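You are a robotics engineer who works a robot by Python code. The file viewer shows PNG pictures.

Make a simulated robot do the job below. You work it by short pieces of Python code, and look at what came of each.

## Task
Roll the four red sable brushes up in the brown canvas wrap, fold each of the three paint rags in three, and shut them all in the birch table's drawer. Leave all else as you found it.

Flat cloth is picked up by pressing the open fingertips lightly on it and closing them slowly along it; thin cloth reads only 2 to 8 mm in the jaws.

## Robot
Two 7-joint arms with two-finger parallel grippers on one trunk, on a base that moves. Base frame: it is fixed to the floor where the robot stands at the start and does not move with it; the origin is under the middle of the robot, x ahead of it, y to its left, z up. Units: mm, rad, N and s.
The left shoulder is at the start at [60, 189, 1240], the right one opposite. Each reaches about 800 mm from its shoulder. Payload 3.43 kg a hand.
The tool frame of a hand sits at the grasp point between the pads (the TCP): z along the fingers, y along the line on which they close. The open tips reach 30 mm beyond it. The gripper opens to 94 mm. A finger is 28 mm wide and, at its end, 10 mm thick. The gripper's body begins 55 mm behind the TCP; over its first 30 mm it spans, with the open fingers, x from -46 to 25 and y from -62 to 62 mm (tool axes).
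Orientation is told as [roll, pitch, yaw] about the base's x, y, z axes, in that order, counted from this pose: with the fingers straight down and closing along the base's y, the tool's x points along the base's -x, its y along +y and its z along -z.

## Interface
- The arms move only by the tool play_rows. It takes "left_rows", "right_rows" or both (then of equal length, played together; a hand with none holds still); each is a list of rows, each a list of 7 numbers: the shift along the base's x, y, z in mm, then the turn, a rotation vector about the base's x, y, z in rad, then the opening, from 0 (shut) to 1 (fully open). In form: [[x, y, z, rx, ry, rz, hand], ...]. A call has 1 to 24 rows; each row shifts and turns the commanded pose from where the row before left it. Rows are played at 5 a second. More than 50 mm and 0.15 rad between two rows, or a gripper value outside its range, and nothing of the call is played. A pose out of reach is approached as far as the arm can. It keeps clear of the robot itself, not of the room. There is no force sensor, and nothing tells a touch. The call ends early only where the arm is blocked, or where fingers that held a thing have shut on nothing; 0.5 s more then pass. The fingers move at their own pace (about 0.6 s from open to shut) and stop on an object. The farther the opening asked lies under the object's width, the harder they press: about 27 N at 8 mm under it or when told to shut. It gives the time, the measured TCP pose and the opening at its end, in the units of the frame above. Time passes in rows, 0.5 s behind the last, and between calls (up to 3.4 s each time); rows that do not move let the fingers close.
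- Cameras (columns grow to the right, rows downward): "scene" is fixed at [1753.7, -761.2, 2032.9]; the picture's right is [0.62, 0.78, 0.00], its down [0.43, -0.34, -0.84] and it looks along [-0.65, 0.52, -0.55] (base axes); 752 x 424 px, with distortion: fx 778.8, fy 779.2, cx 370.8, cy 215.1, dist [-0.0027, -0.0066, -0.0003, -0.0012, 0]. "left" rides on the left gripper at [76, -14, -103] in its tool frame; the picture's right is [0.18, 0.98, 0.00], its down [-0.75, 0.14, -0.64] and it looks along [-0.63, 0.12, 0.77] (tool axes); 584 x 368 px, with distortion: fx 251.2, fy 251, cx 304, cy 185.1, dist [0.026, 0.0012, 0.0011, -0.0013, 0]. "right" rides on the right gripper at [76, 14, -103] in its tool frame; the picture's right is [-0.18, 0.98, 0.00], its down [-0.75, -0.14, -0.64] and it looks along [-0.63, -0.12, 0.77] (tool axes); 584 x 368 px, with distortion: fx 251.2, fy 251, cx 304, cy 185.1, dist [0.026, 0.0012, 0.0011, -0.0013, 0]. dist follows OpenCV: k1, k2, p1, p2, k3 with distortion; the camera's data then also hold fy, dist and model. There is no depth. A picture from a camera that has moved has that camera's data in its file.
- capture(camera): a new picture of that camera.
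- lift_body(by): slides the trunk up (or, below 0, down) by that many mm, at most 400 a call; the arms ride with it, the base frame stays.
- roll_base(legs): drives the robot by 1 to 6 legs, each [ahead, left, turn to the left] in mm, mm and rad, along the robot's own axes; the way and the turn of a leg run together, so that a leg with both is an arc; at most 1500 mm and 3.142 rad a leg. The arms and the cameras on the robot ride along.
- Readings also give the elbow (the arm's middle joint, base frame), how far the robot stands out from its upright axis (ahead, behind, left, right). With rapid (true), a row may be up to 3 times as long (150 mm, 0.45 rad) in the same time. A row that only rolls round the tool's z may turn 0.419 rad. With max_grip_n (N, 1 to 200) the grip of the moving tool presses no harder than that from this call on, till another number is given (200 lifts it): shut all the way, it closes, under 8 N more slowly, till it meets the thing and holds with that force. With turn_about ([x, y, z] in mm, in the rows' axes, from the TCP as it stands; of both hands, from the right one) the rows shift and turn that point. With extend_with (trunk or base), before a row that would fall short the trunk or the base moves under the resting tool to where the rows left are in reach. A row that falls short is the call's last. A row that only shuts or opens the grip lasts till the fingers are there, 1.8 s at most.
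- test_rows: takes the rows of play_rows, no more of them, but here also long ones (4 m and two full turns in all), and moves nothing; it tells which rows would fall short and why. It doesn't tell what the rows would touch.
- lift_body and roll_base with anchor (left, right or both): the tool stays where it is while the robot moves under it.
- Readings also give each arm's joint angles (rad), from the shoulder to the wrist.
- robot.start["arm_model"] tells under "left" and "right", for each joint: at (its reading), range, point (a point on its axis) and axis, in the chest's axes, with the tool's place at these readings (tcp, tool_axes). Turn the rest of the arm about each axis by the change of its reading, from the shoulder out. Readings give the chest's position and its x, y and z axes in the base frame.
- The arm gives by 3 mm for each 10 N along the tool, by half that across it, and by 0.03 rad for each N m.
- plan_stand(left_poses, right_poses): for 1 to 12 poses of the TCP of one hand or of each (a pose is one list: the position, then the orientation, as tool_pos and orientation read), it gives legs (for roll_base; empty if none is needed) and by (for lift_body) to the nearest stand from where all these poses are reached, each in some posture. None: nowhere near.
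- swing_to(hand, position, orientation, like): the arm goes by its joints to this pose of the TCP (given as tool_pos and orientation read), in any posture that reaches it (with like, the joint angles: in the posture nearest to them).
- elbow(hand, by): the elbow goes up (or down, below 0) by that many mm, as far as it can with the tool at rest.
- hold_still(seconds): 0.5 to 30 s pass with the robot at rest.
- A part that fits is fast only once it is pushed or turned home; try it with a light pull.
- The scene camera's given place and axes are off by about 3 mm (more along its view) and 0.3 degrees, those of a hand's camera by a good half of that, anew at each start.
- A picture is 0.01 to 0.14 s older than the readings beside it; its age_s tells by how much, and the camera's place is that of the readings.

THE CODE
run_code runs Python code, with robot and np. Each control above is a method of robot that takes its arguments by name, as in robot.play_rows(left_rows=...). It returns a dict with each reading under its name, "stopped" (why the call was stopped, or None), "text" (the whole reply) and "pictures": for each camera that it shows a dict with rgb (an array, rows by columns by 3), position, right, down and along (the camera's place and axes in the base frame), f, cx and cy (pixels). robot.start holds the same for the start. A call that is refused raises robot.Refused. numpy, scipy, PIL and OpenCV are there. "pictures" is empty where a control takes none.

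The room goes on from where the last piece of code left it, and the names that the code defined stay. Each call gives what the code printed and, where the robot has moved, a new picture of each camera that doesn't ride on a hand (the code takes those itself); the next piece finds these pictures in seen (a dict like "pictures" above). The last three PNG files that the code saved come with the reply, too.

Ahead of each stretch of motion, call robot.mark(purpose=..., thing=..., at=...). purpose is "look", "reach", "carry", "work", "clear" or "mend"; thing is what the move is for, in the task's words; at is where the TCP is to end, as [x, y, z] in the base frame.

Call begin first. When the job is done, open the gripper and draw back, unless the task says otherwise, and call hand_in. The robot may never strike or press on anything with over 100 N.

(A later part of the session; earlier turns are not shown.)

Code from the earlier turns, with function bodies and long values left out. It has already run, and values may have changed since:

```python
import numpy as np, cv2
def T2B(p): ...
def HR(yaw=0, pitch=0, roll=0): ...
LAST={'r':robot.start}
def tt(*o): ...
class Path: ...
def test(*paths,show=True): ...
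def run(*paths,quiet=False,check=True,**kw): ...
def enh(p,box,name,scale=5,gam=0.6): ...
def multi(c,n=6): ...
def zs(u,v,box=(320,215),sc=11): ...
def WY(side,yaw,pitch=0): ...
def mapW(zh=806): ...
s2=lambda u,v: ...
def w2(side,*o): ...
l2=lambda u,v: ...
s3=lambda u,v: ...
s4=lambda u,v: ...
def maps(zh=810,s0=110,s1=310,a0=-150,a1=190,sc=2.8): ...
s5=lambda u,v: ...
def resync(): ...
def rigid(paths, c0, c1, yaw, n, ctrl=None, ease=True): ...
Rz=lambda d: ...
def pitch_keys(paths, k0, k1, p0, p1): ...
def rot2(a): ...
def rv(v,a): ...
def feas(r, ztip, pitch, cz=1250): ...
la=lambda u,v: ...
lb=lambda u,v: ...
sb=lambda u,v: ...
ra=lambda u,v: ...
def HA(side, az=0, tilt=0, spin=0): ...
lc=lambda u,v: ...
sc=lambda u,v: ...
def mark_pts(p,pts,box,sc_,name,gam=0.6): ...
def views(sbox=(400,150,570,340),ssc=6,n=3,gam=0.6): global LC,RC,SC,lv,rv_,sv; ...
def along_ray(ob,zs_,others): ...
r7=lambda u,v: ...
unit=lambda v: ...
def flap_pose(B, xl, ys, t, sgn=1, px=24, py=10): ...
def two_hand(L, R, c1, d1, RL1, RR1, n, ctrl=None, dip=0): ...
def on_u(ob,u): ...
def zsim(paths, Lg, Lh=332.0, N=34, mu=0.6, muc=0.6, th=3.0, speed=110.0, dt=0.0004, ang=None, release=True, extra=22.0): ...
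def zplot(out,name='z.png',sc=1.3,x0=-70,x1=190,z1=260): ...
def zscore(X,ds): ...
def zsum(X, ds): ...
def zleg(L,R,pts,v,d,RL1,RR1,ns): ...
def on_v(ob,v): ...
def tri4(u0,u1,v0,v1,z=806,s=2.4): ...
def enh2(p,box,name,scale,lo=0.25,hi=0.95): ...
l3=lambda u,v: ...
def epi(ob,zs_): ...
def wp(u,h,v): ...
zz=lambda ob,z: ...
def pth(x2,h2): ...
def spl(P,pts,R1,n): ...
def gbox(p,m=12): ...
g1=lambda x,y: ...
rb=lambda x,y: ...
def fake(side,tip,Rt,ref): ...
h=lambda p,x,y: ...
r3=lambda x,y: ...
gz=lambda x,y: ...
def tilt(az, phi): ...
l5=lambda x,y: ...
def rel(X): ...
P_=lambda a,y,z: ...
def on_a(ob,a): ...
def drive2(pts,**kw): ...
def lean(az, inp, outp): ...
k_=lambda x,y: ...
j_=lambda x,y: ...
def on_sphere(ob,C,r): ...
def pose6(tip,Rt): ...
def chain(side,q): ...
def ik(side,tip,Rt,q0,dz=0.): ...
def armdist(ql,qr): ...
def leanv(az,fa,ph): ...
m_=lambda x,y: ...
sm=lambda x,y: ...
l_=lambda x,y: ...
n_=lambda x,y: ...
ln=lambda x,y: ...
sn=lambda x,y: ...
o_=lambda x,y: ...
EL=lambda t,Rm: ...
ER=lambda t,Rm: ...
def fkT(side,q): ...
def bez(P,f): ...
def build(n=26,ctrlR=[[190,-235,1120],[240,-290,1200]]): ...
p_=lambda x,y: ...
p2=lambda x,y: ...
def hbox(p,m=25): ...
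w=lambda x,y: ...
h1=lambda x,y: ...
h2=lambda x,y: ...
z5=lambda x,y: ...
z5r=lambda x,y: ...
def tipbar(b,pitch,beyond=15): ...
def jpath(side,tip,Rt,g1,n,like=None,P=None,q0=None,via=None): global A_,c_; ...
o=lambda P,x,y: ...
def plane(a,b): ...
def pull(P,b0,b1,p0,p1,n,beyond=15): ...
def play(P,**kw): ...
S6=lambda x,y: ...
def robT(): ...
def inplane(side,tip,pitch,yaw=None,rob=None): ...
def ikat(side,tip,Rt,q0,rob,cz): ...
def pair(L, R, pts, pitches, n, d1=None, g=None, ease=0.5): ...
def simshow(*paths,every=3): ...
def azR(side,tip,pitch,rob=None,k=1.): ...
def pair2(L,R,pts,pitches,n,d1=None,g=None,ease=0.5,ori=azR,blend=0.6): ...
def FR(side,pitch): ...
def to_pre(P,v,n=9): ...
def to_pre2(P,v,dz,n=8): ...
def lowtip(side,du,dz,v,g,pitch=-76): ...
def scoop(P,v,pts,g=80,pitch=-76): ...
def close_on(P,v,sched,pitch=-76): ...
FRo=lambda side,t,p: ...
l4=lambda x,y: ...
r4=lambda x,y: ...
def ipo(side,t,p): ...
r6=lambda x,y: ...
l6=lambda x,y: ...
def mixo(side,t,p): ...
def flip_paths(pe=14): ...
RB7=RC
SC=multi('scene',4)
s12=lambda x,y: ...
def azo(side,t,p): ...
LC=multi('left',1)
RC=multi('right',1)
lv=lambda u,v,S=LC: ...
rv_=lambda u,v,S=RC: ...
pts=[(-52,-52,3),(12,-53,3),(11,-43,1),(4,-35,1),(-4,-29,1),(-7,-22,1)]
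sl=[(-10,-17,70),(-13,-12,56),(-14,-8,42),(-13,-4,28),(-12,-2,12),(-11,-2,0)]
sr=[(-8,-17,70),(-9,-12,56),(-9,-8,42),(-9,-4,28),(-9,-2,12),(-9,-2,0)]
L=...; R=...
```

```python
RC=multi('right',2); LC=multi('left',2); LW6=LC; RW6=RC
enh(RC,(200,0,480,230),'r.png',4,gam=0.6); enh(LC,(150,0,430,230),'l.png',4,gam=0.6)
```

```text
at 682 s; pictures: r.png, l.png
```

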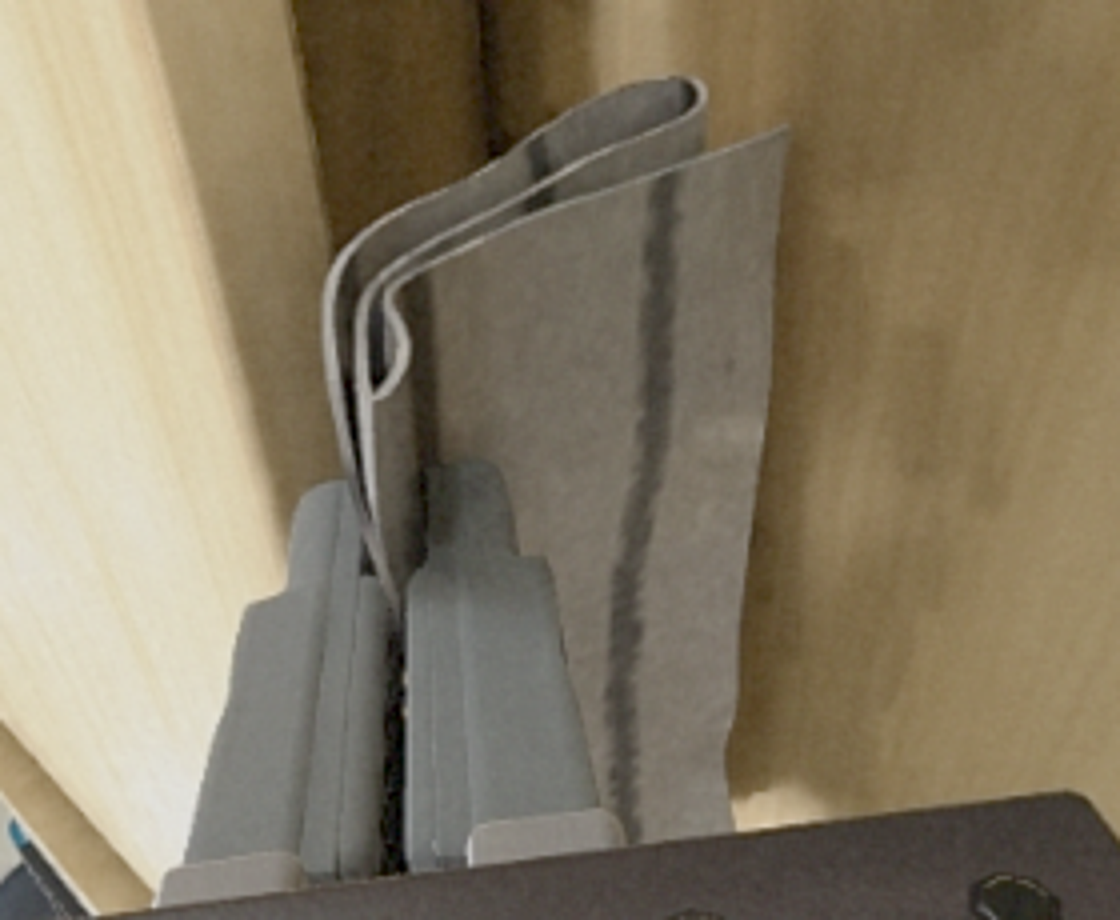

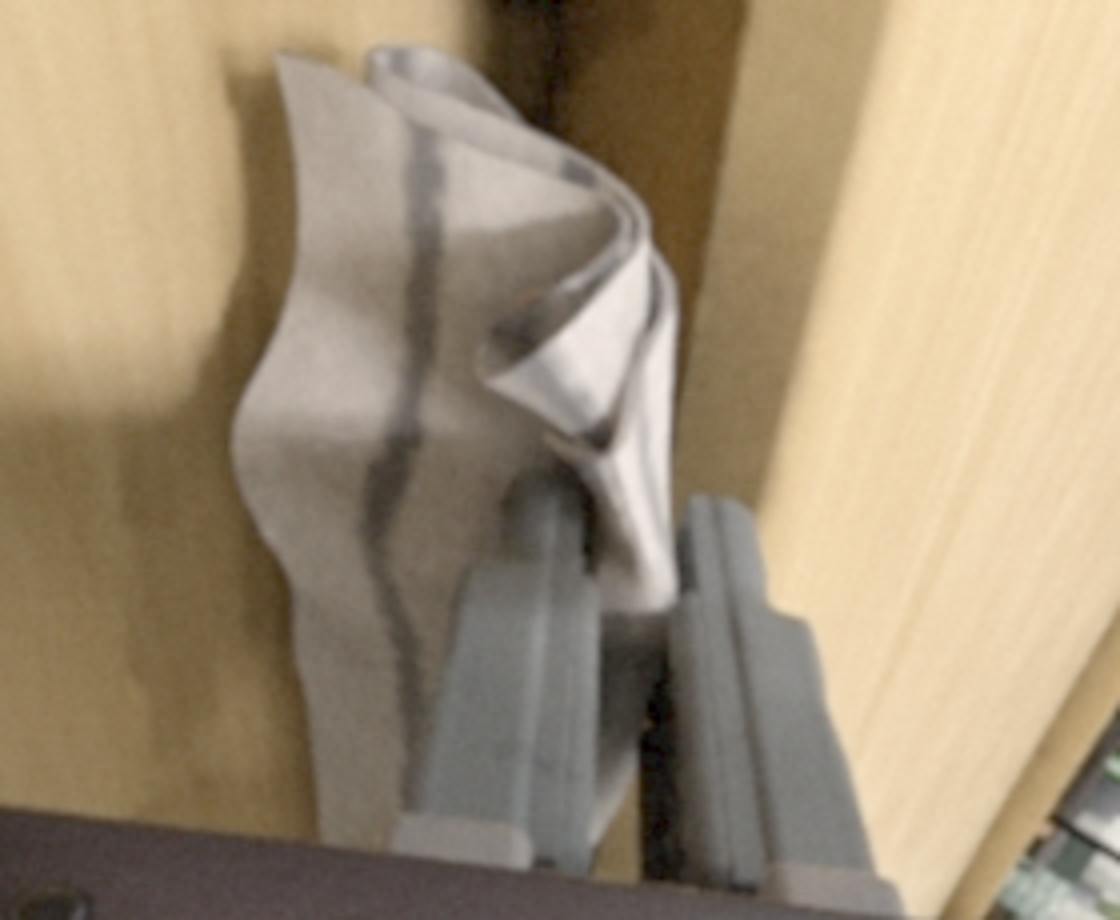

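```python
l4=lambda x,y:(LW6,*zs(x,y,(150,0),4)); r4=lambda x,y:(RW6,*zs(x,y,(200,0),4))
for v in (236,240,244): print('L',v,[on_v(l4(*p),v).round(0)[[0,2]] for p in [(277,53),(370,55),(630,220),(480,372)]])
for v in (-3,1,5): print('R',v,[on_v(r4(*p),v).round(0)[[0,2]] for p in [(790,126),(703,88),(390,290),(378,397)]])
print('edge',on_u(l4(745,20),-2).round(0),on_u(l4(880,20),-2).round(0),on_u(r4(293,20),-8).round(0),on_u(r4(155,20),-8).round(0))
```

```text
L 236 [array([-19., 704.]), array([ -4., 707.]), array([-26., 785.]), array([-73., 806.])]
L 240 [array([-31., 720.]), array([-17., 723.]), array([-37., 793.]), array([-79., 813.])]
L 244 [array([-43., 737.]), array([-30., 740.]), array([-48., 802.]), array([-85., 819.])]
R -3 [array([-58., 741.]), array([-36., 730.]), array([-53., 803.]), array([-71., 819.])]
R 1 [array([-50., 728.]), array([-26., 717.]), array([-44., 796.]), array([-64., 814.])]
R 5 [array([-42., 715.]), array([-16., 703.]), array([-36., 790.]), array([-57., 810.])]
edge [ -2. 255. 781.] [ -2. 259. 800.] [ -8. -19. 779.] [ -8. -23. 798.]
at 682 s; pictures: none, as the robot has not moved
```

```python
L=Path('left'); R=Path('right'); c=(L.cur[0]+R.cur[0])/2; print(c)
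pair2(L,R,[[-31,c[1],775],[-22,c[1],761]],[-50,-52,-54],5,ori=FRo,ease=0.7)
L.wait(1); R.wait(1)
pair2(L,R,[[-24,c[1],754],[-42,c[1],747],[-66,c[1],732]],[-54,-54,-51,-46],7,ori=FRo,ease=0.4)
try: run(L,R)
except RuntimeError as e: print(e)
RC=multi('right',2); LC=multi('left',2); LW7=LC; RW7=RC
enh(RC,(150,0,480,230),'r.png',3,gam=0.5); enh(LC,(150,0,480,230),'l.png',3,gam=0.5)
```

```text
[-34.28 116.51 793.91]
left tip [-64.35 191.39 733.99] err [-0.85  0.46  0.99] 0.1deg gap 13.7 q [-0.36, 1.14, 1.07, 1.06, 0.24, -0.93, -1.53]
right tip [-68.95  41.98 732.61] err [-0.45 -0.1   1.61] 0.2deg gap 7.0 q [-0.44, 1.34, 0.64, 1.4, 0.29, -1.04, -1.48]
t 684.9 stopped None chest z 1226.1
at 685 s; pictures: scene, r.png, l.png
```

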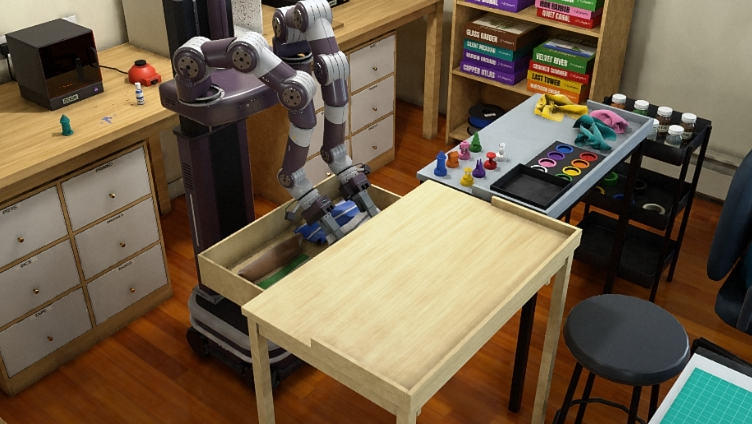

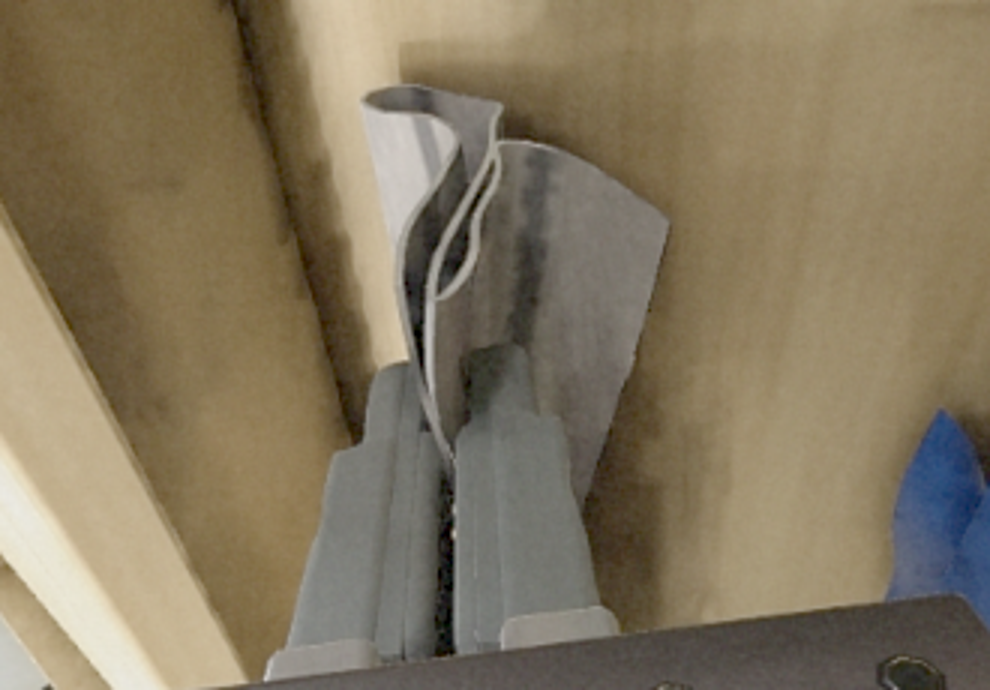

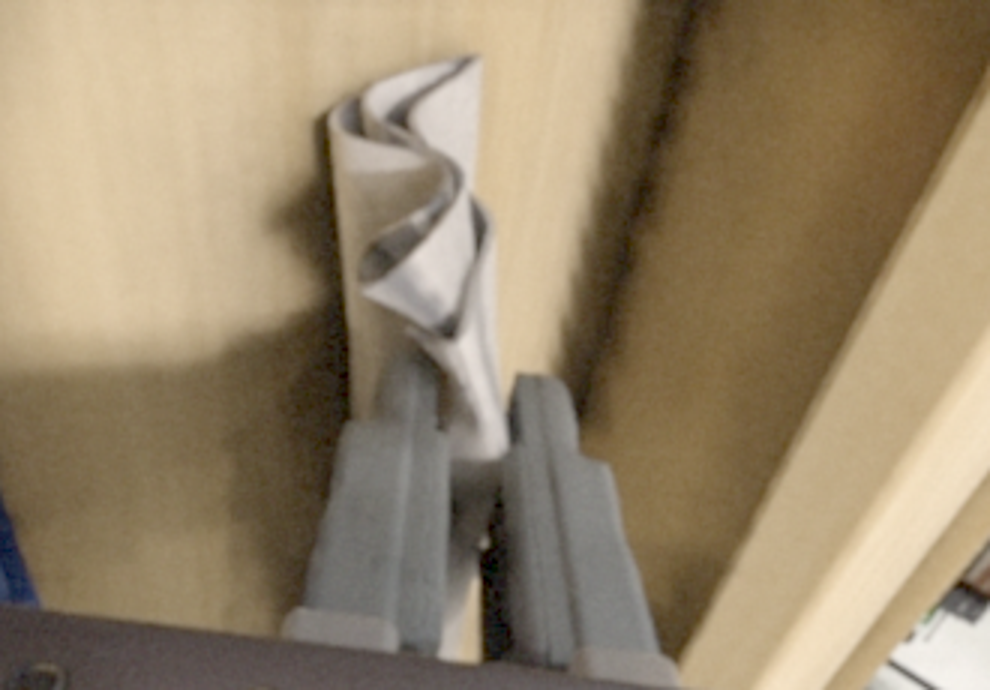

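```python
r3=lambda x,y:(RW7,*zs(x,y,(150,0),3)); l3=lambda x,y:(LW7,*zs(x,y,(150,0),3))
print('hem R',zz(r3(670,220),683),zz(r3(630,375),683),zz(r3(585,505),683),'fold2 R',zz(r3(363,100),690),'L far',zz(l3(478,57),687))
robot.mark(purpose='mend',thing="white paint rag",at=T2B(np.array([-46,191,792])).tolist())
L=Path('left'); R=Path('right'); c=(L.cur[0]+R.cur[0])/2
pair2(L,R,[[-52,c[1],760],[-34,c[1],779],[-20,c[1],782]],[-46,-55,-65,-70],9,ori=FRo,ease=0.7)
simshow(L,R,every=9)
try: run(L,R)
except RuntimeError as e: print(e)
```

```text
hem R [-82.  18. 683.] [-75.  55. 683.] [-62. 103. 683.] fold2 R [  1.   3. 690.] L far [-21. 242. 687.]
left
[[-0.34  1.27  1.09  0.88  0.24 -1.32 -1.54  0.  ]]
right
[[-0.43  1.45  0.67  1.25  0.31 -1.43 -1.5   0.  ]]
armdist 155.0
left tip [-18.32 190.59 783.85] err [-0.82 -0.35  0.85] 0.2deg gap 13.4 q [-0.35, 1.26, 1.09, 0.89, 0.26, -1.33, -1.54]
right tip [-22.65  42.19 782.45] err [-0.15  0.11  1.45] 0.1deg gap 7.0 q [-0.43, 1.44, 0.68, 1.25, 0.31, -1.44, -1.5]
t 687.3 stopped None chest z 1226.1
at 687 s; pictures: scene
```

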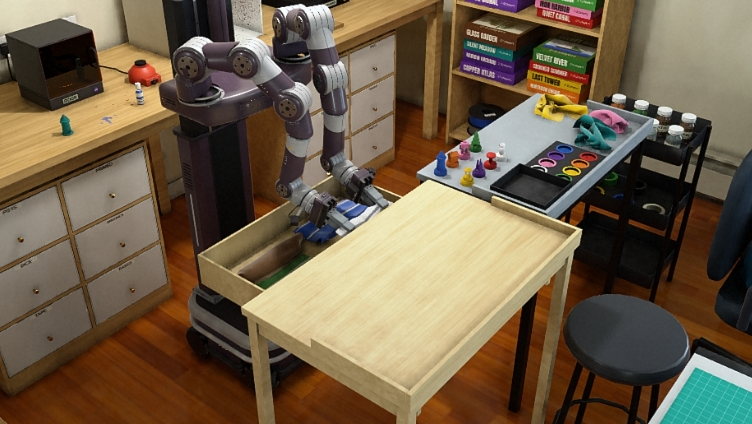

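```python
RC=multi('right',2); LC=multi('left',2); LW8=LC; RW8=RC
enh(RC,(200,0,480,230),'r.png',4,gam=0.55); enh(LC,(150,0,430,230),'l.png',4,gam=0.55)
```

```text
at 688 s; pictures: r.png, l.png
```

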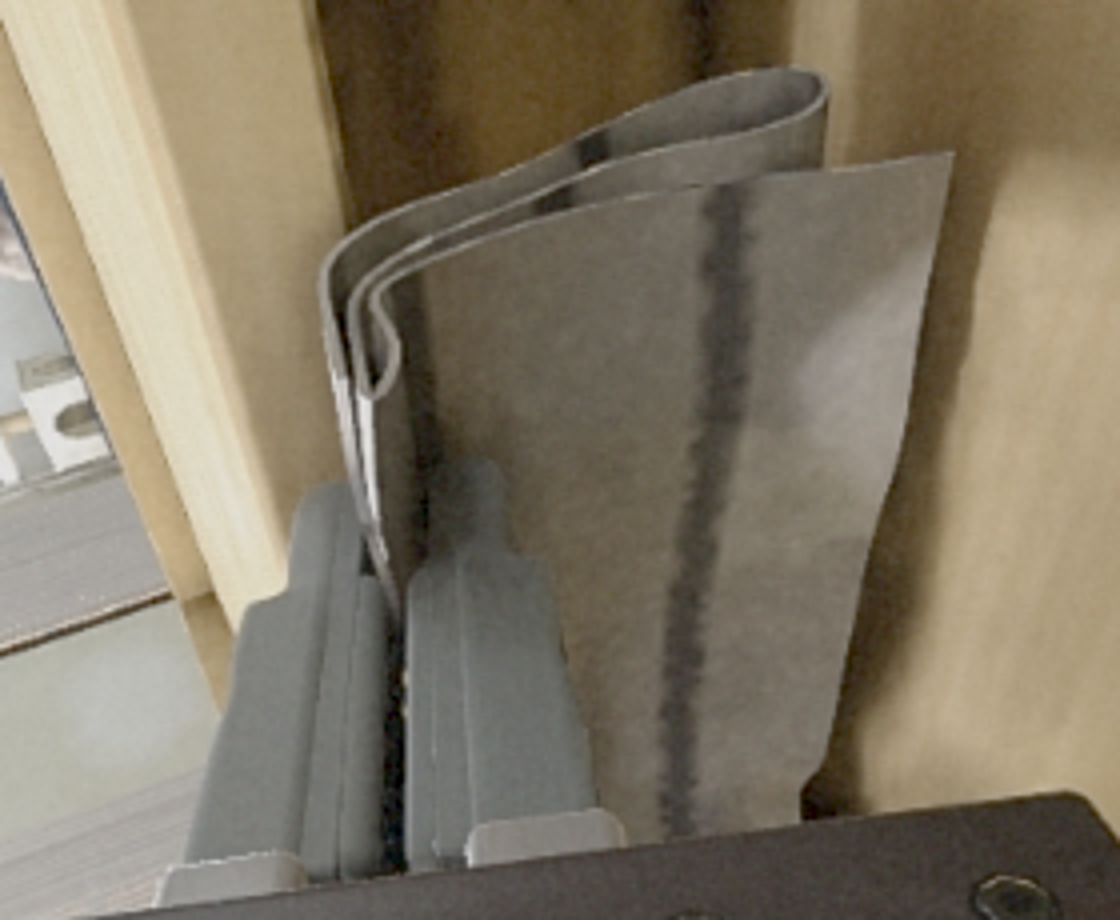

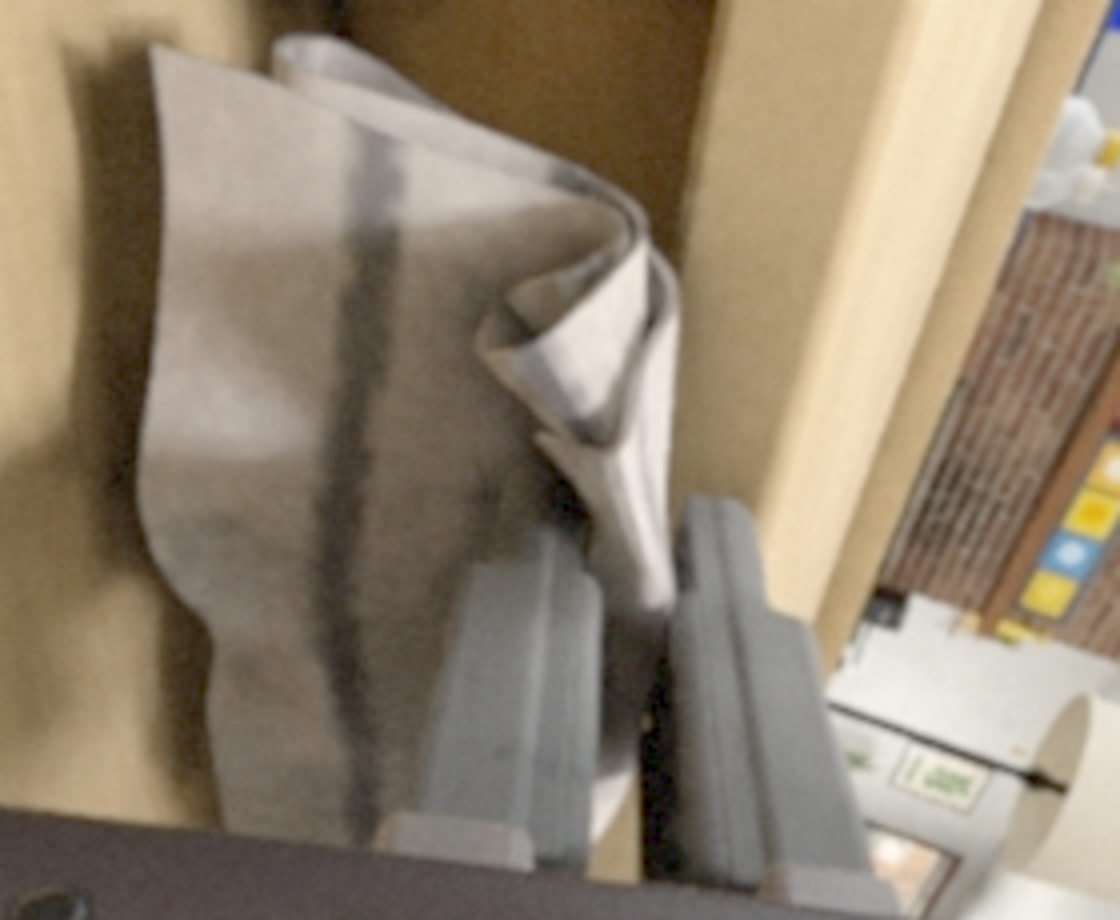

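```python
l4=lambda x,y:(LW8,*zs(x,y,(150,0),4)); r4=lambda x,y:(RW8,*zs(x,y,(200,0),4))
for v in (240,244,248): print('L',v,[on_v(l4(*p),v).round(0)[[0,2]] for p in [(152,45),(275,45),(360,120),(630,220)]])
for v in (2,8,12,16): print('R',v,[on_v(r4(*p),v).round(0)[[0,2]] for p in [(953,153),(828,85),(730,183),(380,290)]])
for a in [(212,640),(140,500),(205,740)]: print(a,tt(l4(*a),r4(805,785)),tt(l4(*a),r4(900,450)))
for u in (-10,-20,-30,-40): print(u,[on_u(r4(*p),u).round(0)[1:] for p in [(953,153),(900,450),(805,790)]],[on_u(l4(*p),u).round(0)[1:] for p in [(152,45),(140,500),(210,640),(225,820)]])
```

```text
L 240 [array([-11., 707.]), array([  5., 715.]), array([-15., 740.]), array([-22., 779.])]
L 244 [array([-25., 719.]), array([-11., 726.]), array([-29., 748.]), array([-34., 783.])]
L 248 [array([-38., 730.]), array([-26., 736.]), array([-42., 756.]), array([-47., 787.])]
R 2 [array([-38., 711.]), array([ -4., 704.]), array([-27., 734.]), array([-26., 781.])]
R 8 [array([-25., 698.]), array([ 13., 690.]), array([-12., 724.]), array([-11., 777.])]
R 12 [array([-16., 689.]), array([ 25., 680.]), array([ -2., 717.]), array([ -1., 774.])]
R 16 [array([ -7., 681.]), array([ 37., 671.]), array([  8., 710.]), array([  8., 772.])]
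(212, 640) (array([-18.61, 141.78, 701.56]), [4.1, 4.1]) (array([ 25.09,  90.73, 657.21]), [8.0, 8.0])
(140, 500) (array([ -7.65, 162.39, 685.81]), [0.1, 0.1]) (array([ 47.98, 112.22, 627.34]), [2.9, 2.9])
(205, 740) (array([-29.53, 127.48, 708.69]), [1.8, 1.8]) (array([  6.18,  76.81, 671.13]), [4.5, 4.5])
-10 [array([ 15., 683.]), array([ 66., 681.]), array([161., 688.])] [array([240., 706.]), array([165., 688.]), array([135., 699.]), array([ 76., 694.])]
-20 [array([ 10., 693.]), array([ 58., 691.]), array([146., 697.])] [array([243., 715.]), array([173., 698.]), array([146., 708.]), array([ 91., 704.])]
-30 [array([  6., 703.]), array([ 49., 701.]), array([130., 706.])] [array([246., 723.]), array([182., 708.]), array([157., 717.]), array([107., 713.])]
-40 [array([  1., 713.]), array([ 41., 711.]), array([115., 716.])] [array([248., 732.]), array([191., 718.]), array([168., 726.]), array([122., 722.])]
at 688 s; pictures: none, as the robot has not moved
```

```python
robot.mark(purpose='carry',thing="white paint rag",at=T2B(np.array([-120,191,721])).tolist())
L=Path('left'); R=Path('right'); c=(L.cur[0]+R.cur[0])/2; d=L.cur[0]-R.cur[0]; print(c,d)
pair2(L,R,[[-18,c[1],767]],[-70,-70],4,ori=FRo,ease=1)
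pair2(L,R,[[-27,c[1],758.5],[-40,c[1],756],[-53,c[1],752.5],[-64,c[1],746]],[-70,-69,-66,-62,-57],5,d1=d+[0,0,-2],ori=FRo,ease=0)
try: run(L,R)
except RuntimeError as e: print(e)
RC=multi('right',2); LC=multi('left',2); LW9=LC; RW9=RC
enh(RC,(150,0,480,230),'r.png',3,gam=0.5); enh(LC,(150,0,480,230),'l.png',3,gam=0.5)
```

```text
[-20.   116.51 782.  ] [  5.   148.86   2.  ]
left tip [-62.26 190.88 746.82] err [-0.76 -0.06  0.82] 0.3deg gap 13.7 q [-0.39, 1.21, 1.11, 0.99, 0.28, -1.17, -1.51]
right tip [-67.1   42.46 746.96] err [-0.6   0.38  0.96] 0.2deg gap 7.0 q [-0.48, 1.4, 0.7, 1.34, 0.32, -1.28, -1.46]
t 690.2 stopped None chest z 1226.0
at 690 s; pictures: scene, r.png, l.png
```

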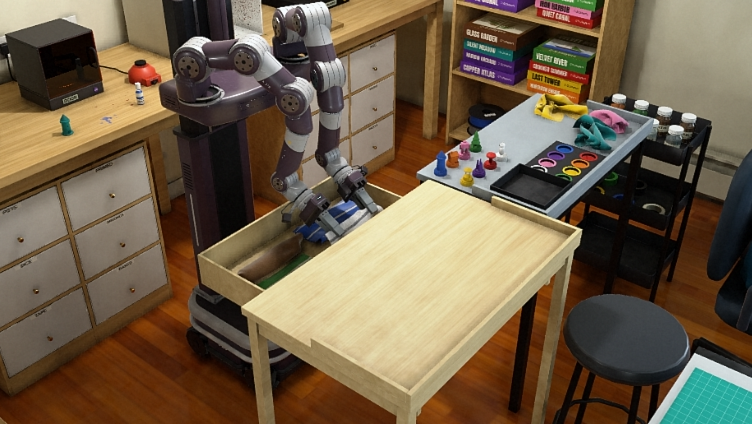

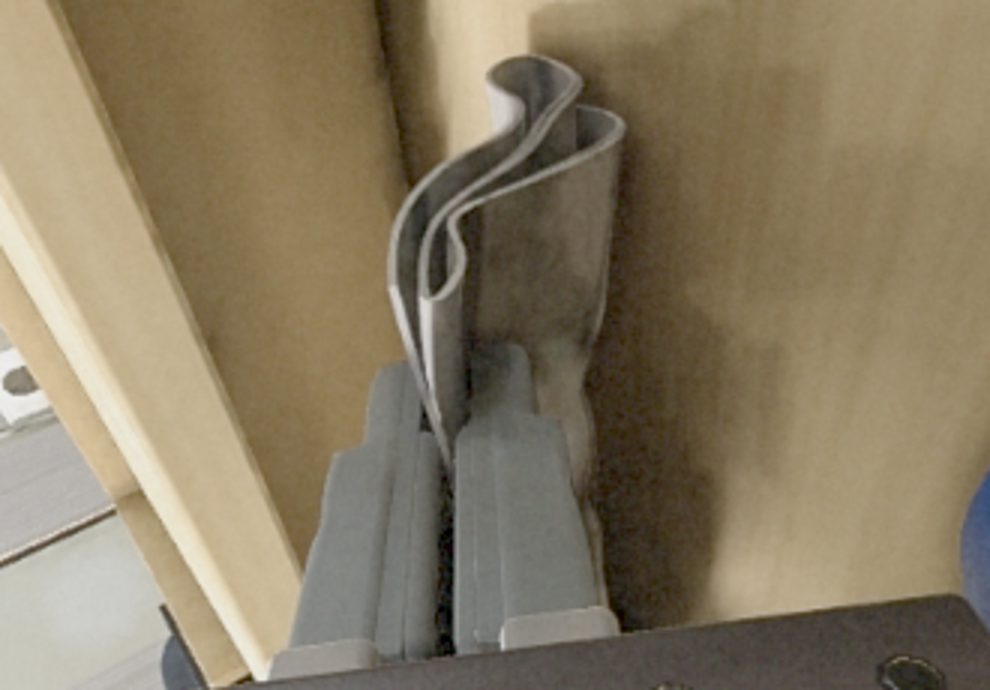

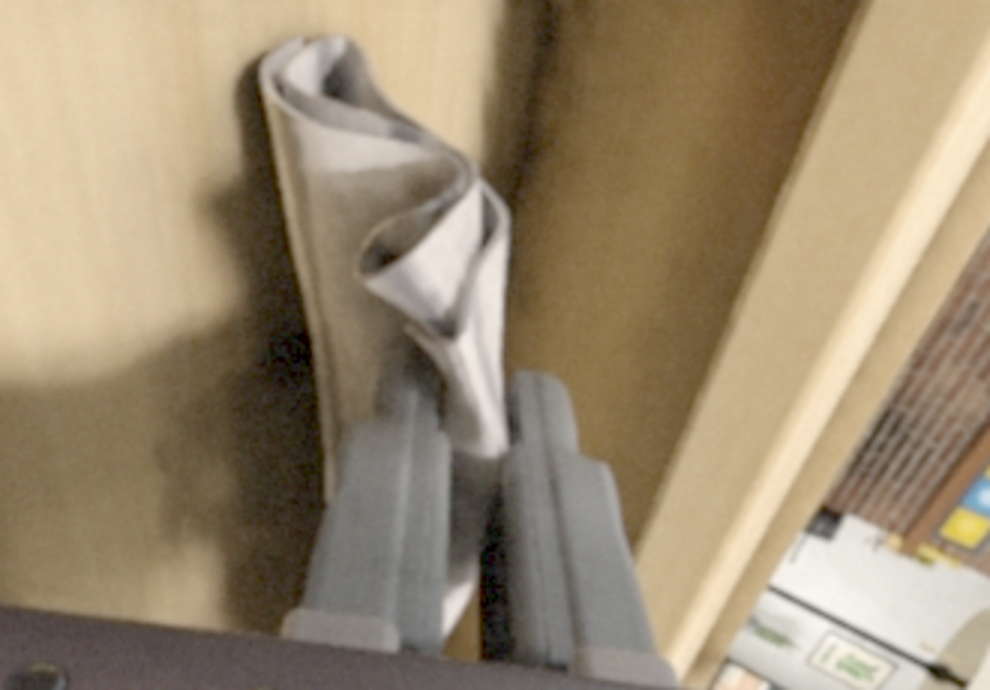

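```python
L=Path('left'); R=Path('right'); c=(L.cur[0]+R.cur[0])/2; d=L.cur[0]-R.cur[0]
pair2(L,R,[[-82,c[1],728],[-100,c[1],708],[-111,c[1],695]],[-57,-47,-36,-29],8,d1=d+[0,0,1.5],ori=FRo,ease=0.4)
try: run(L,R)
except RuntimeError as e: print(e)
RC=multi('right',2); LC=multi('left',2); LW10=LC; RW10=RC
enh(RC,(110,0,480,230),'r.png',3,gam=0.5); enh(LC,(130,0,500,230),'l.png',3,gam=0.5)
```

```text
left tip [-109.39  191.16  697.23] err [-0.89  0.22  1.48] 0.3deg gap 13.7 q [-0.36, 1.14, 1.0, 1.11, 0.22, -0.62, -1.51]
right tip [-113.76   42.3   695.46] err [-0.26  0.22  1.21] 0.2deg gap 7.0 q [-0.45, 1.33, 0.61, 1.42, 0.26, -0.71, -1.46]
t 692.4 stopped None chest z 1226.1
at 692 s; pictures: scene, r.png, l.png
```

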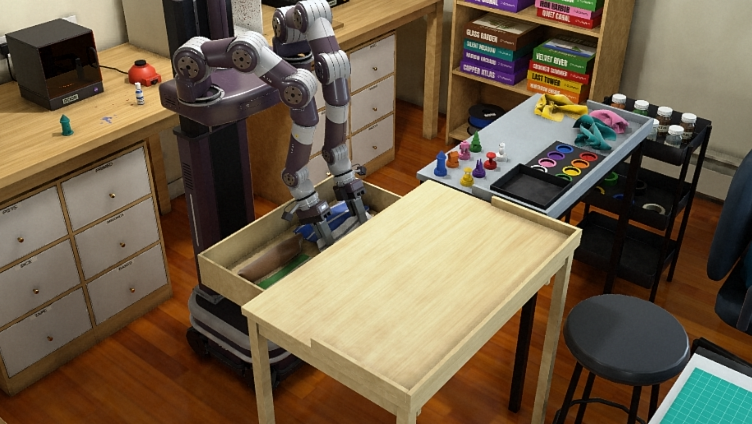

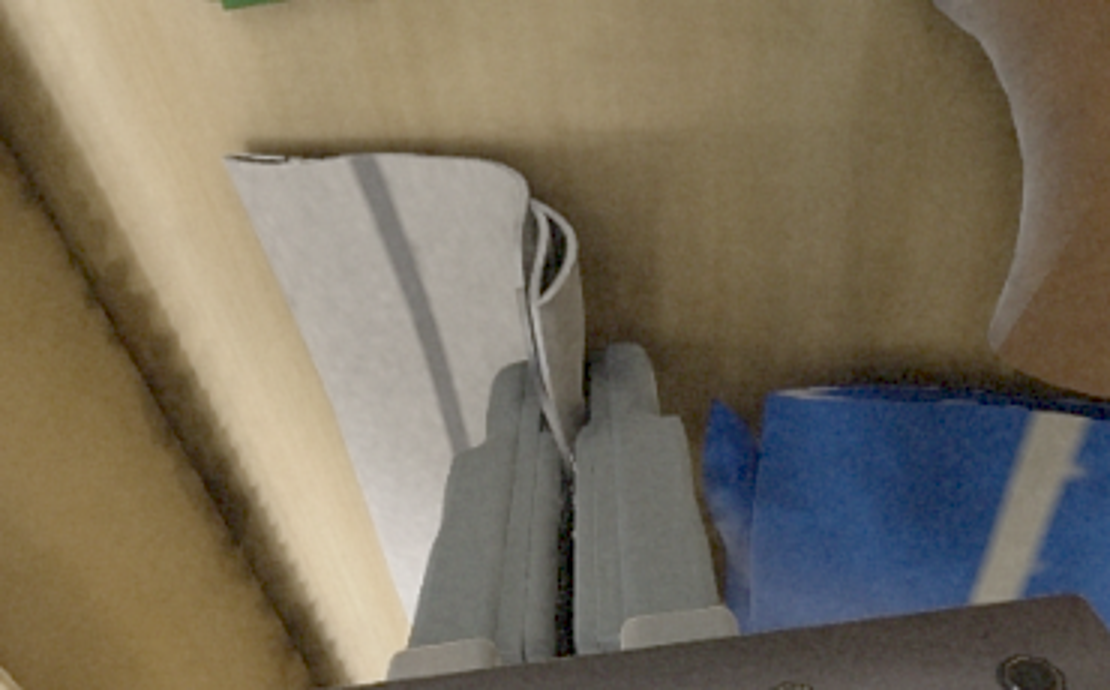

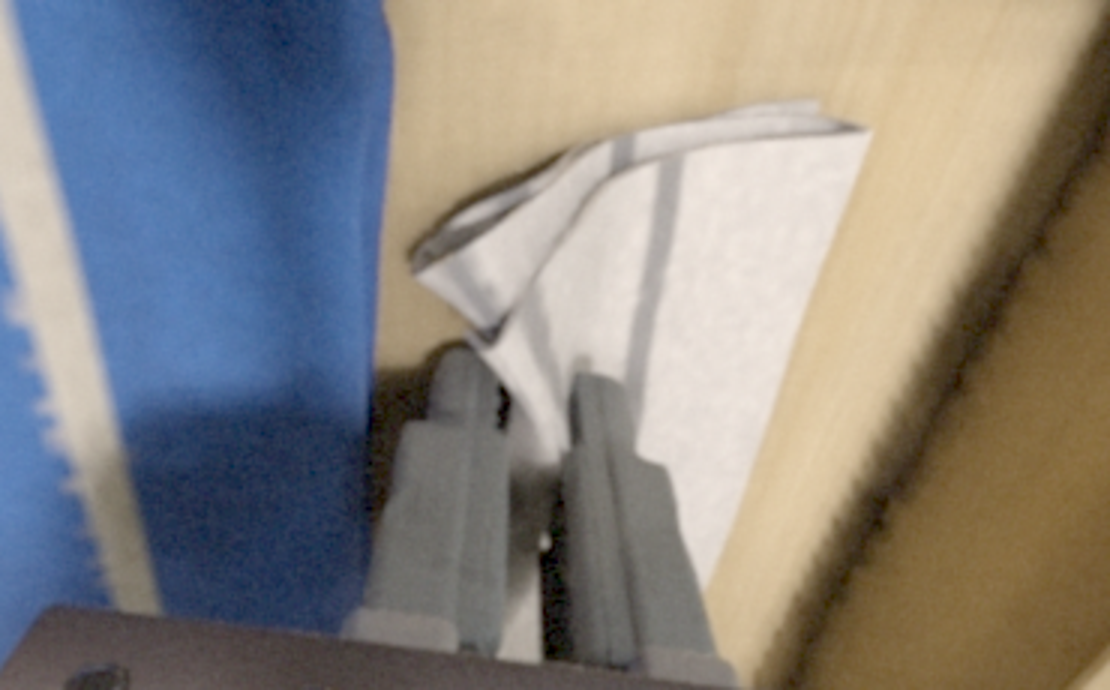

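```python
robot.mark(purpose='clear',thing="white paint rag",at=T2B(np.array([-165,191,860])).tolist())
L=Path('left'); R=Path('right')
for P,g in ((L,26),(R,21)):
    P.by([0,0,1],g=g,n=1).wait(1).by([-12,0,18],n=2,ease=False).by([-12,0,10],n=1,ease=False).by([-12,0,16],n=1,ease=False).by([-8,0,30],n=1,ease=False).by([-6,0,70],n=3)
try: run(L,R,max_grip_n=200)
except RuntimeError as e: print(e)
views(sbox=(230,170,400,310),ssc=6,gam=0.7); LW11=LC; RW11=RC; SW11=SC
enh(RC,(0,0,584,260),'r.png',2,gam=0.6); enh(LC,(0,0,584,260),'l.png',2,gam=0.6)
```

```text
left tip [-159.14  191.01  841.96] err [-0.64  0.08  1.21] 0.0deg gap 25.7 q [-0.45, 0.48, 1.18, 1.66, 0.28, -0.67, -1.47]
right tip [-165.16   42.34  840.86] err [-1.66  0.27  1.61] 0.1deg gap 21.1 q [-0.55, 0.82, 0.68, 1.98, 0.29, -0.82, -1.38]
t 695.4 stopped None chest z 1228.2
at 695 s; pictures: scene, s.png, r.png, l.png
```

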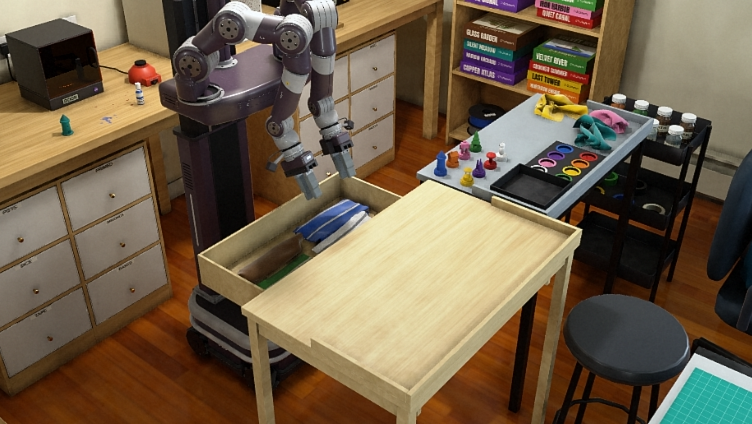

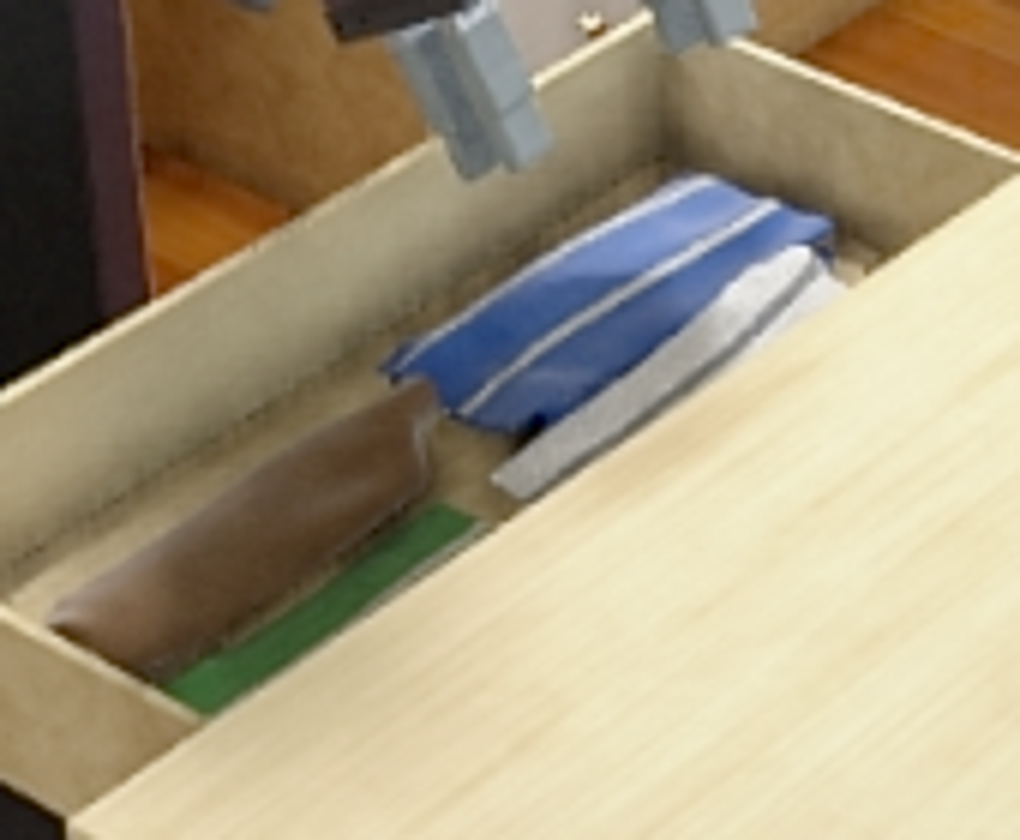

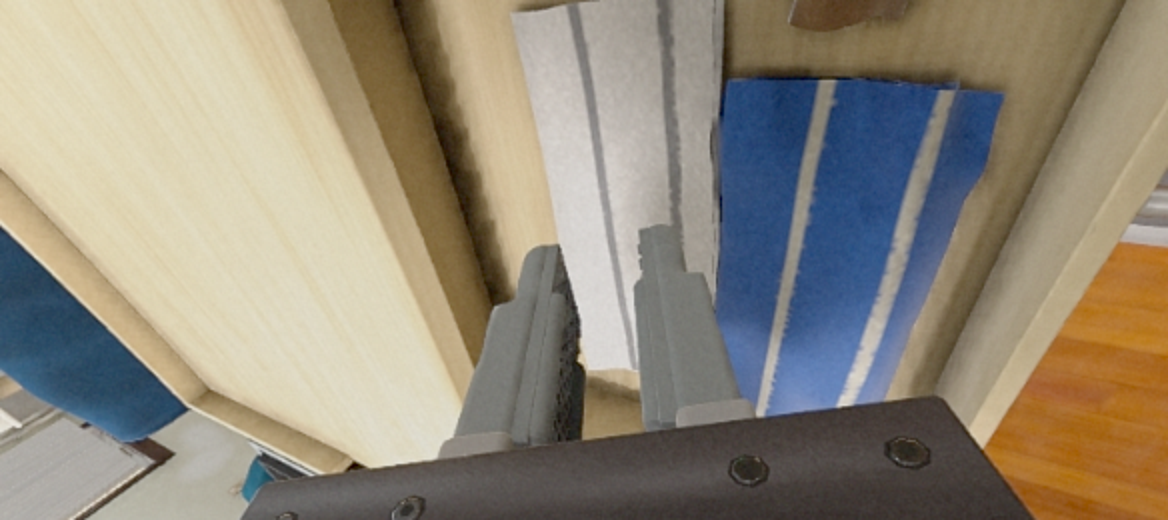

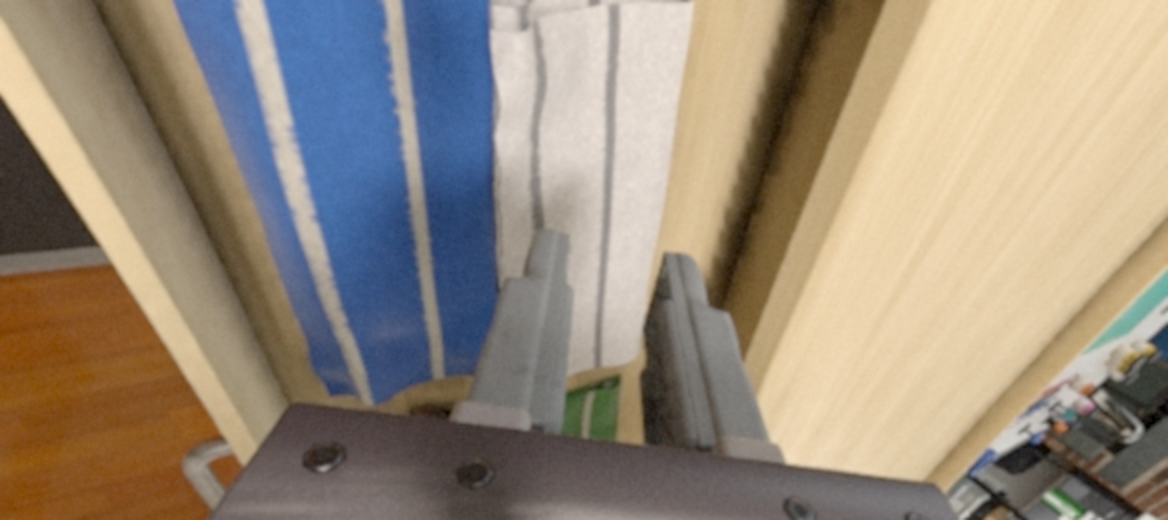

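```python
SC=multi('scene',4); enh(SC,(288,190,378,262),'s.png',12,gam=0.65); SW12=SC
print('white top corner L',tt(lv(492,32),sv(800,243)),'R corner',tt(rv_(716,2),sv(493,478)))
for z in (686,700,715): print(z,'white R cam',[zz(rv_(*p),z)[:2] for p in [(527,100),(590,100),(667,100),(722,100)]],'L cam',[zz(lv(*p),z)[:2] for p in [(680,100),(611,100),(538,100),(496,100)]])
enh(RC,(240,0,400,150),'r.png',6,gam=0.6); enh(LC,(220,0,370,150),'l.png',6,gam=0.6)
```

```text
white top corner L (array([-143.19,  233.25,  709.03]), [4.7, 4.7]) R corner (array([-142.11,   -1.54,  689.35]), [0.7, 0.7])
686 white R cam [array([-26.,  42.]), array([-70.,  40.]), array([-117.,   38.]), array([-147.,   37.])] L cam [array([-26., 195.]), array([-73., 197.]), array([-116.,  198.]), array([-138.,  198.])]
700 white R cam [array([-37.,  38.]), array([-79.,  36.]), array([-123.,   34.]), array([-151.,   33.])] L cam [array([-36., 200.]), array([-81., 201.]), array([-122.,  202.]), array([-143.,  202.])]
715 white R cam [array([-49.,  34.]), array([-88.,  32.]), array([-130.,   30.]), array([-156.,   29.])] L cam [array([-48., 204.]), array([-90., 205.]), array([-128.,  206.]), array([-148.,  206.])]
at 695 s; pictures: s.png, r.png, l.png
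```

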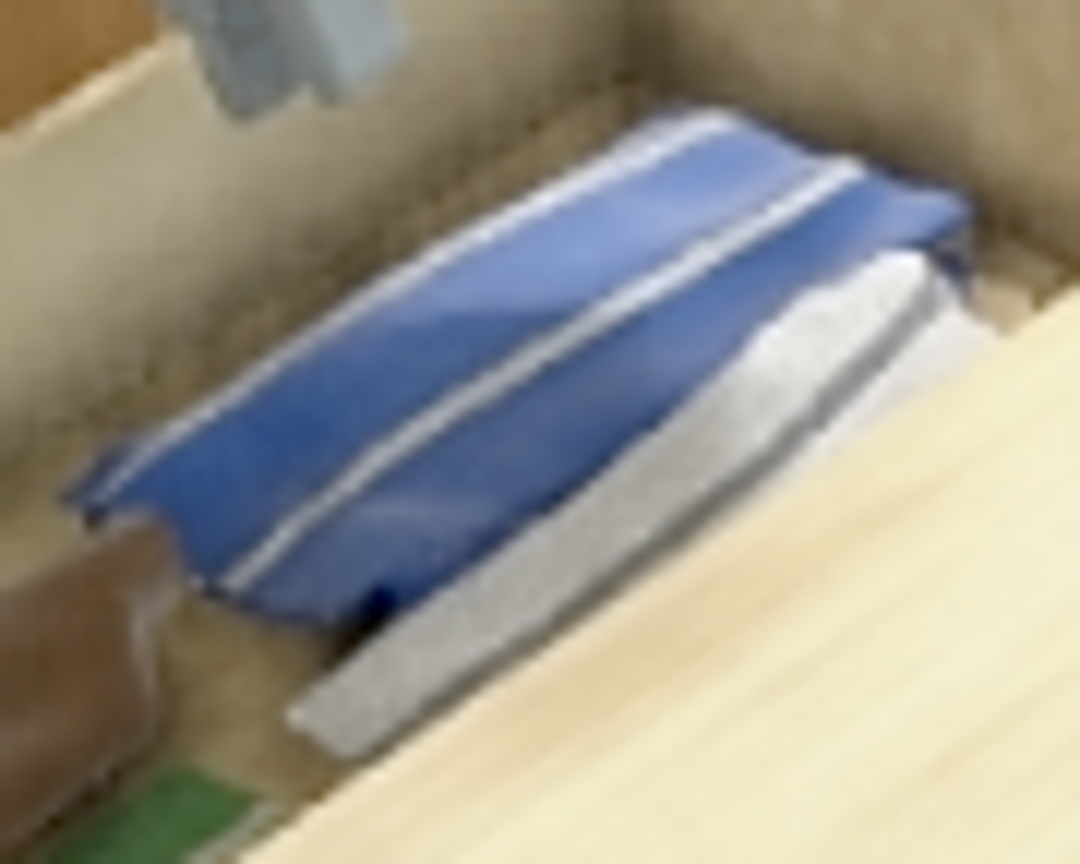

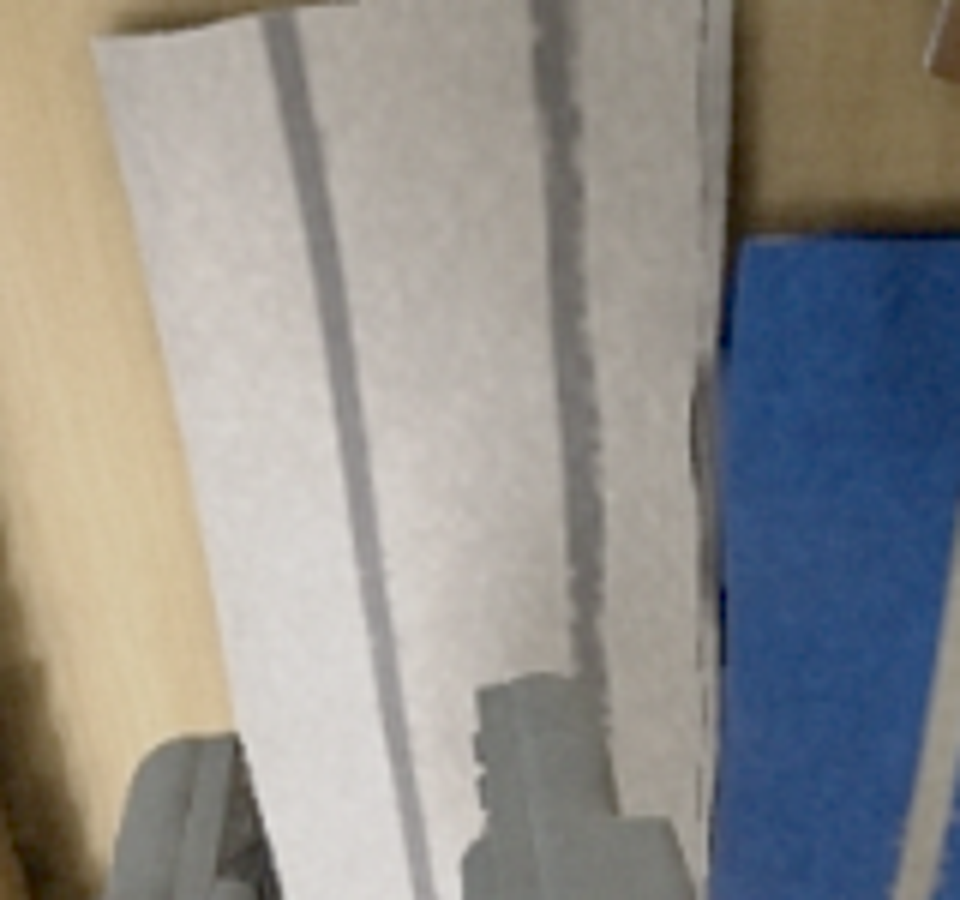

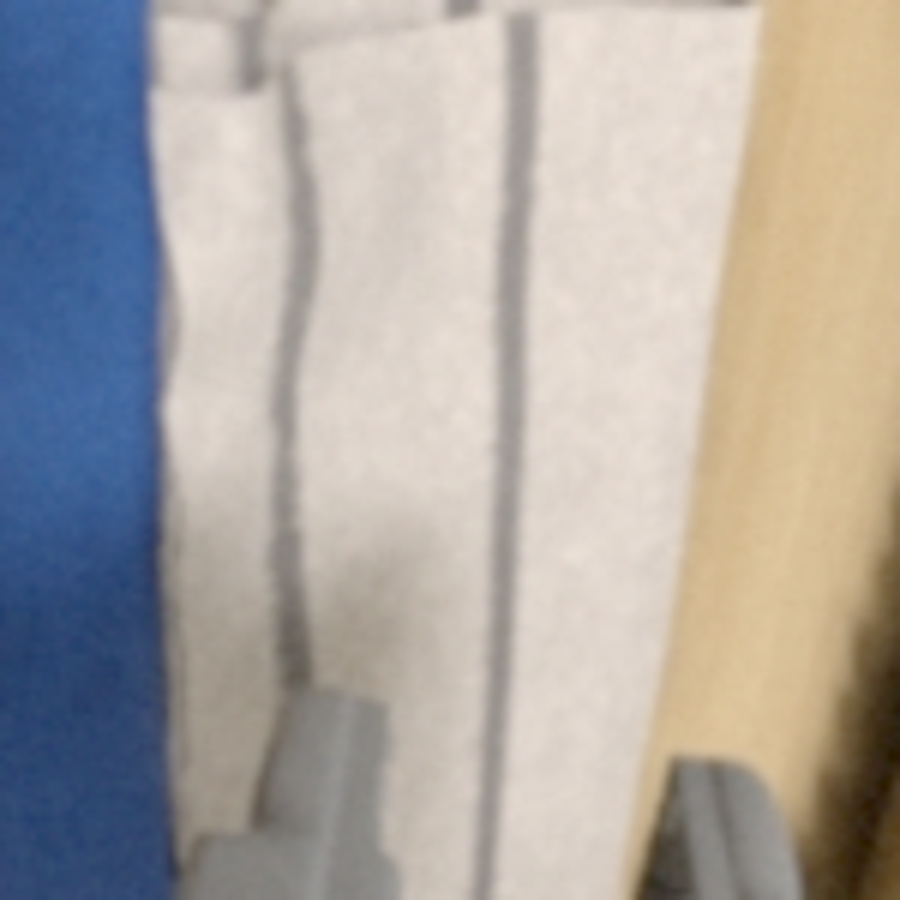

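```python
print('handle from RB7',[zz((RB7,*zs(x,y,(0,0),2)),723) for x,y in [(707,103),(778,60),(782,5)]])
BR=np.array([-321.5,0,723.])
def tipbarR(b,pitch,beyond=15):
    R_=HR(90,pitch); return np.array(b,float)+beyond*R_[:,2],R_
qL=LAST['r']['left_joint angles']; qR=LAST['r']['right_joint angles']
for rob in ((-527,103),(-570,130)):
    for du,p in ((0,-4),(100,-14),(200,-27),(296,-38)):
        t,R_=tipbarR(BR+[du,0,0],p); b,eb=ikat('right',t,R_,qR,rob,1228); print(rob,du,b.round(2),round(eb,1))
L=Path('left').to([-150,310,860],inplane('left',[-150,310],-20),g=60,n=9)
R=Path('right'); t,R_=tipbarR(BR,-4); spl(R,[[-240,20,845],[-310,3,815],t-62*R_[:,2]],R_,9); R.to(t,R_,n=4)
for du,p in ((100,-14),(200,-27),(296,-38)):
    t,R_=tipbarR(BR+[du,0,0],p); R.to(t,R_,n=3,ease=False)
test(L,R); simshow(L,R,every=3)
```

```text
handle from RB7 [array([-297.,   52.,  723.]), array([-322.,   44.,  723.]), array([-323.,   28.,  723.])]
(-527, 103) 0 [-0.57  1.24  0.75  1.76  0.06 -0.66 -1.05] 0.0
(-527, 103) 100 [-0.41  1.23  0.66  1.67  0.16 -0.65 -1.3 ] 0.0
(-527, 103) 200 [-0.33  1.31  0.57  1.52  0.23 -0.71 -1.45] 0.0
(-527, 103) 296 [-0.27  1.44  0.44  1.31  0.26 -0.71 -1.55] 0.0
(-570, 130) 0 [-0.32  1.23  0.69  1.74  0.04 -0.58 -1.29] 0.0
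(-570, 130) 100 [-0.24  1.24  0.59  1.62  0.11 -0.55 -1.43] 0.0
(-570, 130) 200 [-0.2   1.33  0.5   1.45  0.16 -0.61 -1.53] 0.0
(-570, 130) 296 [-0.16  1.49  0.36  1.22  0.18 -0.59 -1.6 ] 0.0
right hand would fall short: row 5, 6, 7 (row 5: the arm would meet the robot's body; short by 10.0 mm and 0.017 rad; another posture of the arm reaches the last pose; with extend_with the robot looks for a place from which the rows are in reach)
left
[[-0.39  0.48  1.17  1.66  0.24 -0.65 -1.49  0.  ]
 [-0.21  0.44  1.15  1.7   0.14 -0.58 -1.54  0.  ]
 [-0.02  0.41  1.11  1.72  0.03 -0.49 -1.6   0.  ]
 [ 0.06  0.41  1.08  1.72 -0.   -0.42 -1.63  0.  ]
 [ 0.06  0.41  1.08  1.72 -0.   -0.42 -1.63  0.  ]
 [ 0.06  0.41  1.08  1.72 -0.   -0.42 -1.63  0.  ]
 [ 0.06  0.41  1.08  1.72 -0.   -0.42 -1.63  0.  ]
 [ 0.06  0.41  1.08  1.72 -0.   -0.42 -1.63  0.  ]]
right
[[-0.55  0.8   0.68  2.02  0.28 -0.79 -1.35  0.  ]
 [-0.59  0.75  0.74  2.13  0.22 -0.77 -1.22  0.  ]
 [-0.63  0.84  0.81  2.1   0.14 -0.76 -1.07  0.  ]
 [-0.59  1.04  0.8   1.91  0.06 -0.67 -1.03  0.  ]
 [-0.58  1.22  0.78  1.73  0.06 -0.65 -1.05  0.  ]
 [-0.42  1.21  0.69  1.64  0.17 -0.64 -1.3   0.  ]
 [-0.33  1.28  0.62  1.48  0.23 -0.7  -1.45  0.  ]
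 [-0.27  1.41  0.5   1.27  0.26 -0.7  -1.56  0.  ]]
armdist 139.0
at 695 s; pictures: scene
```

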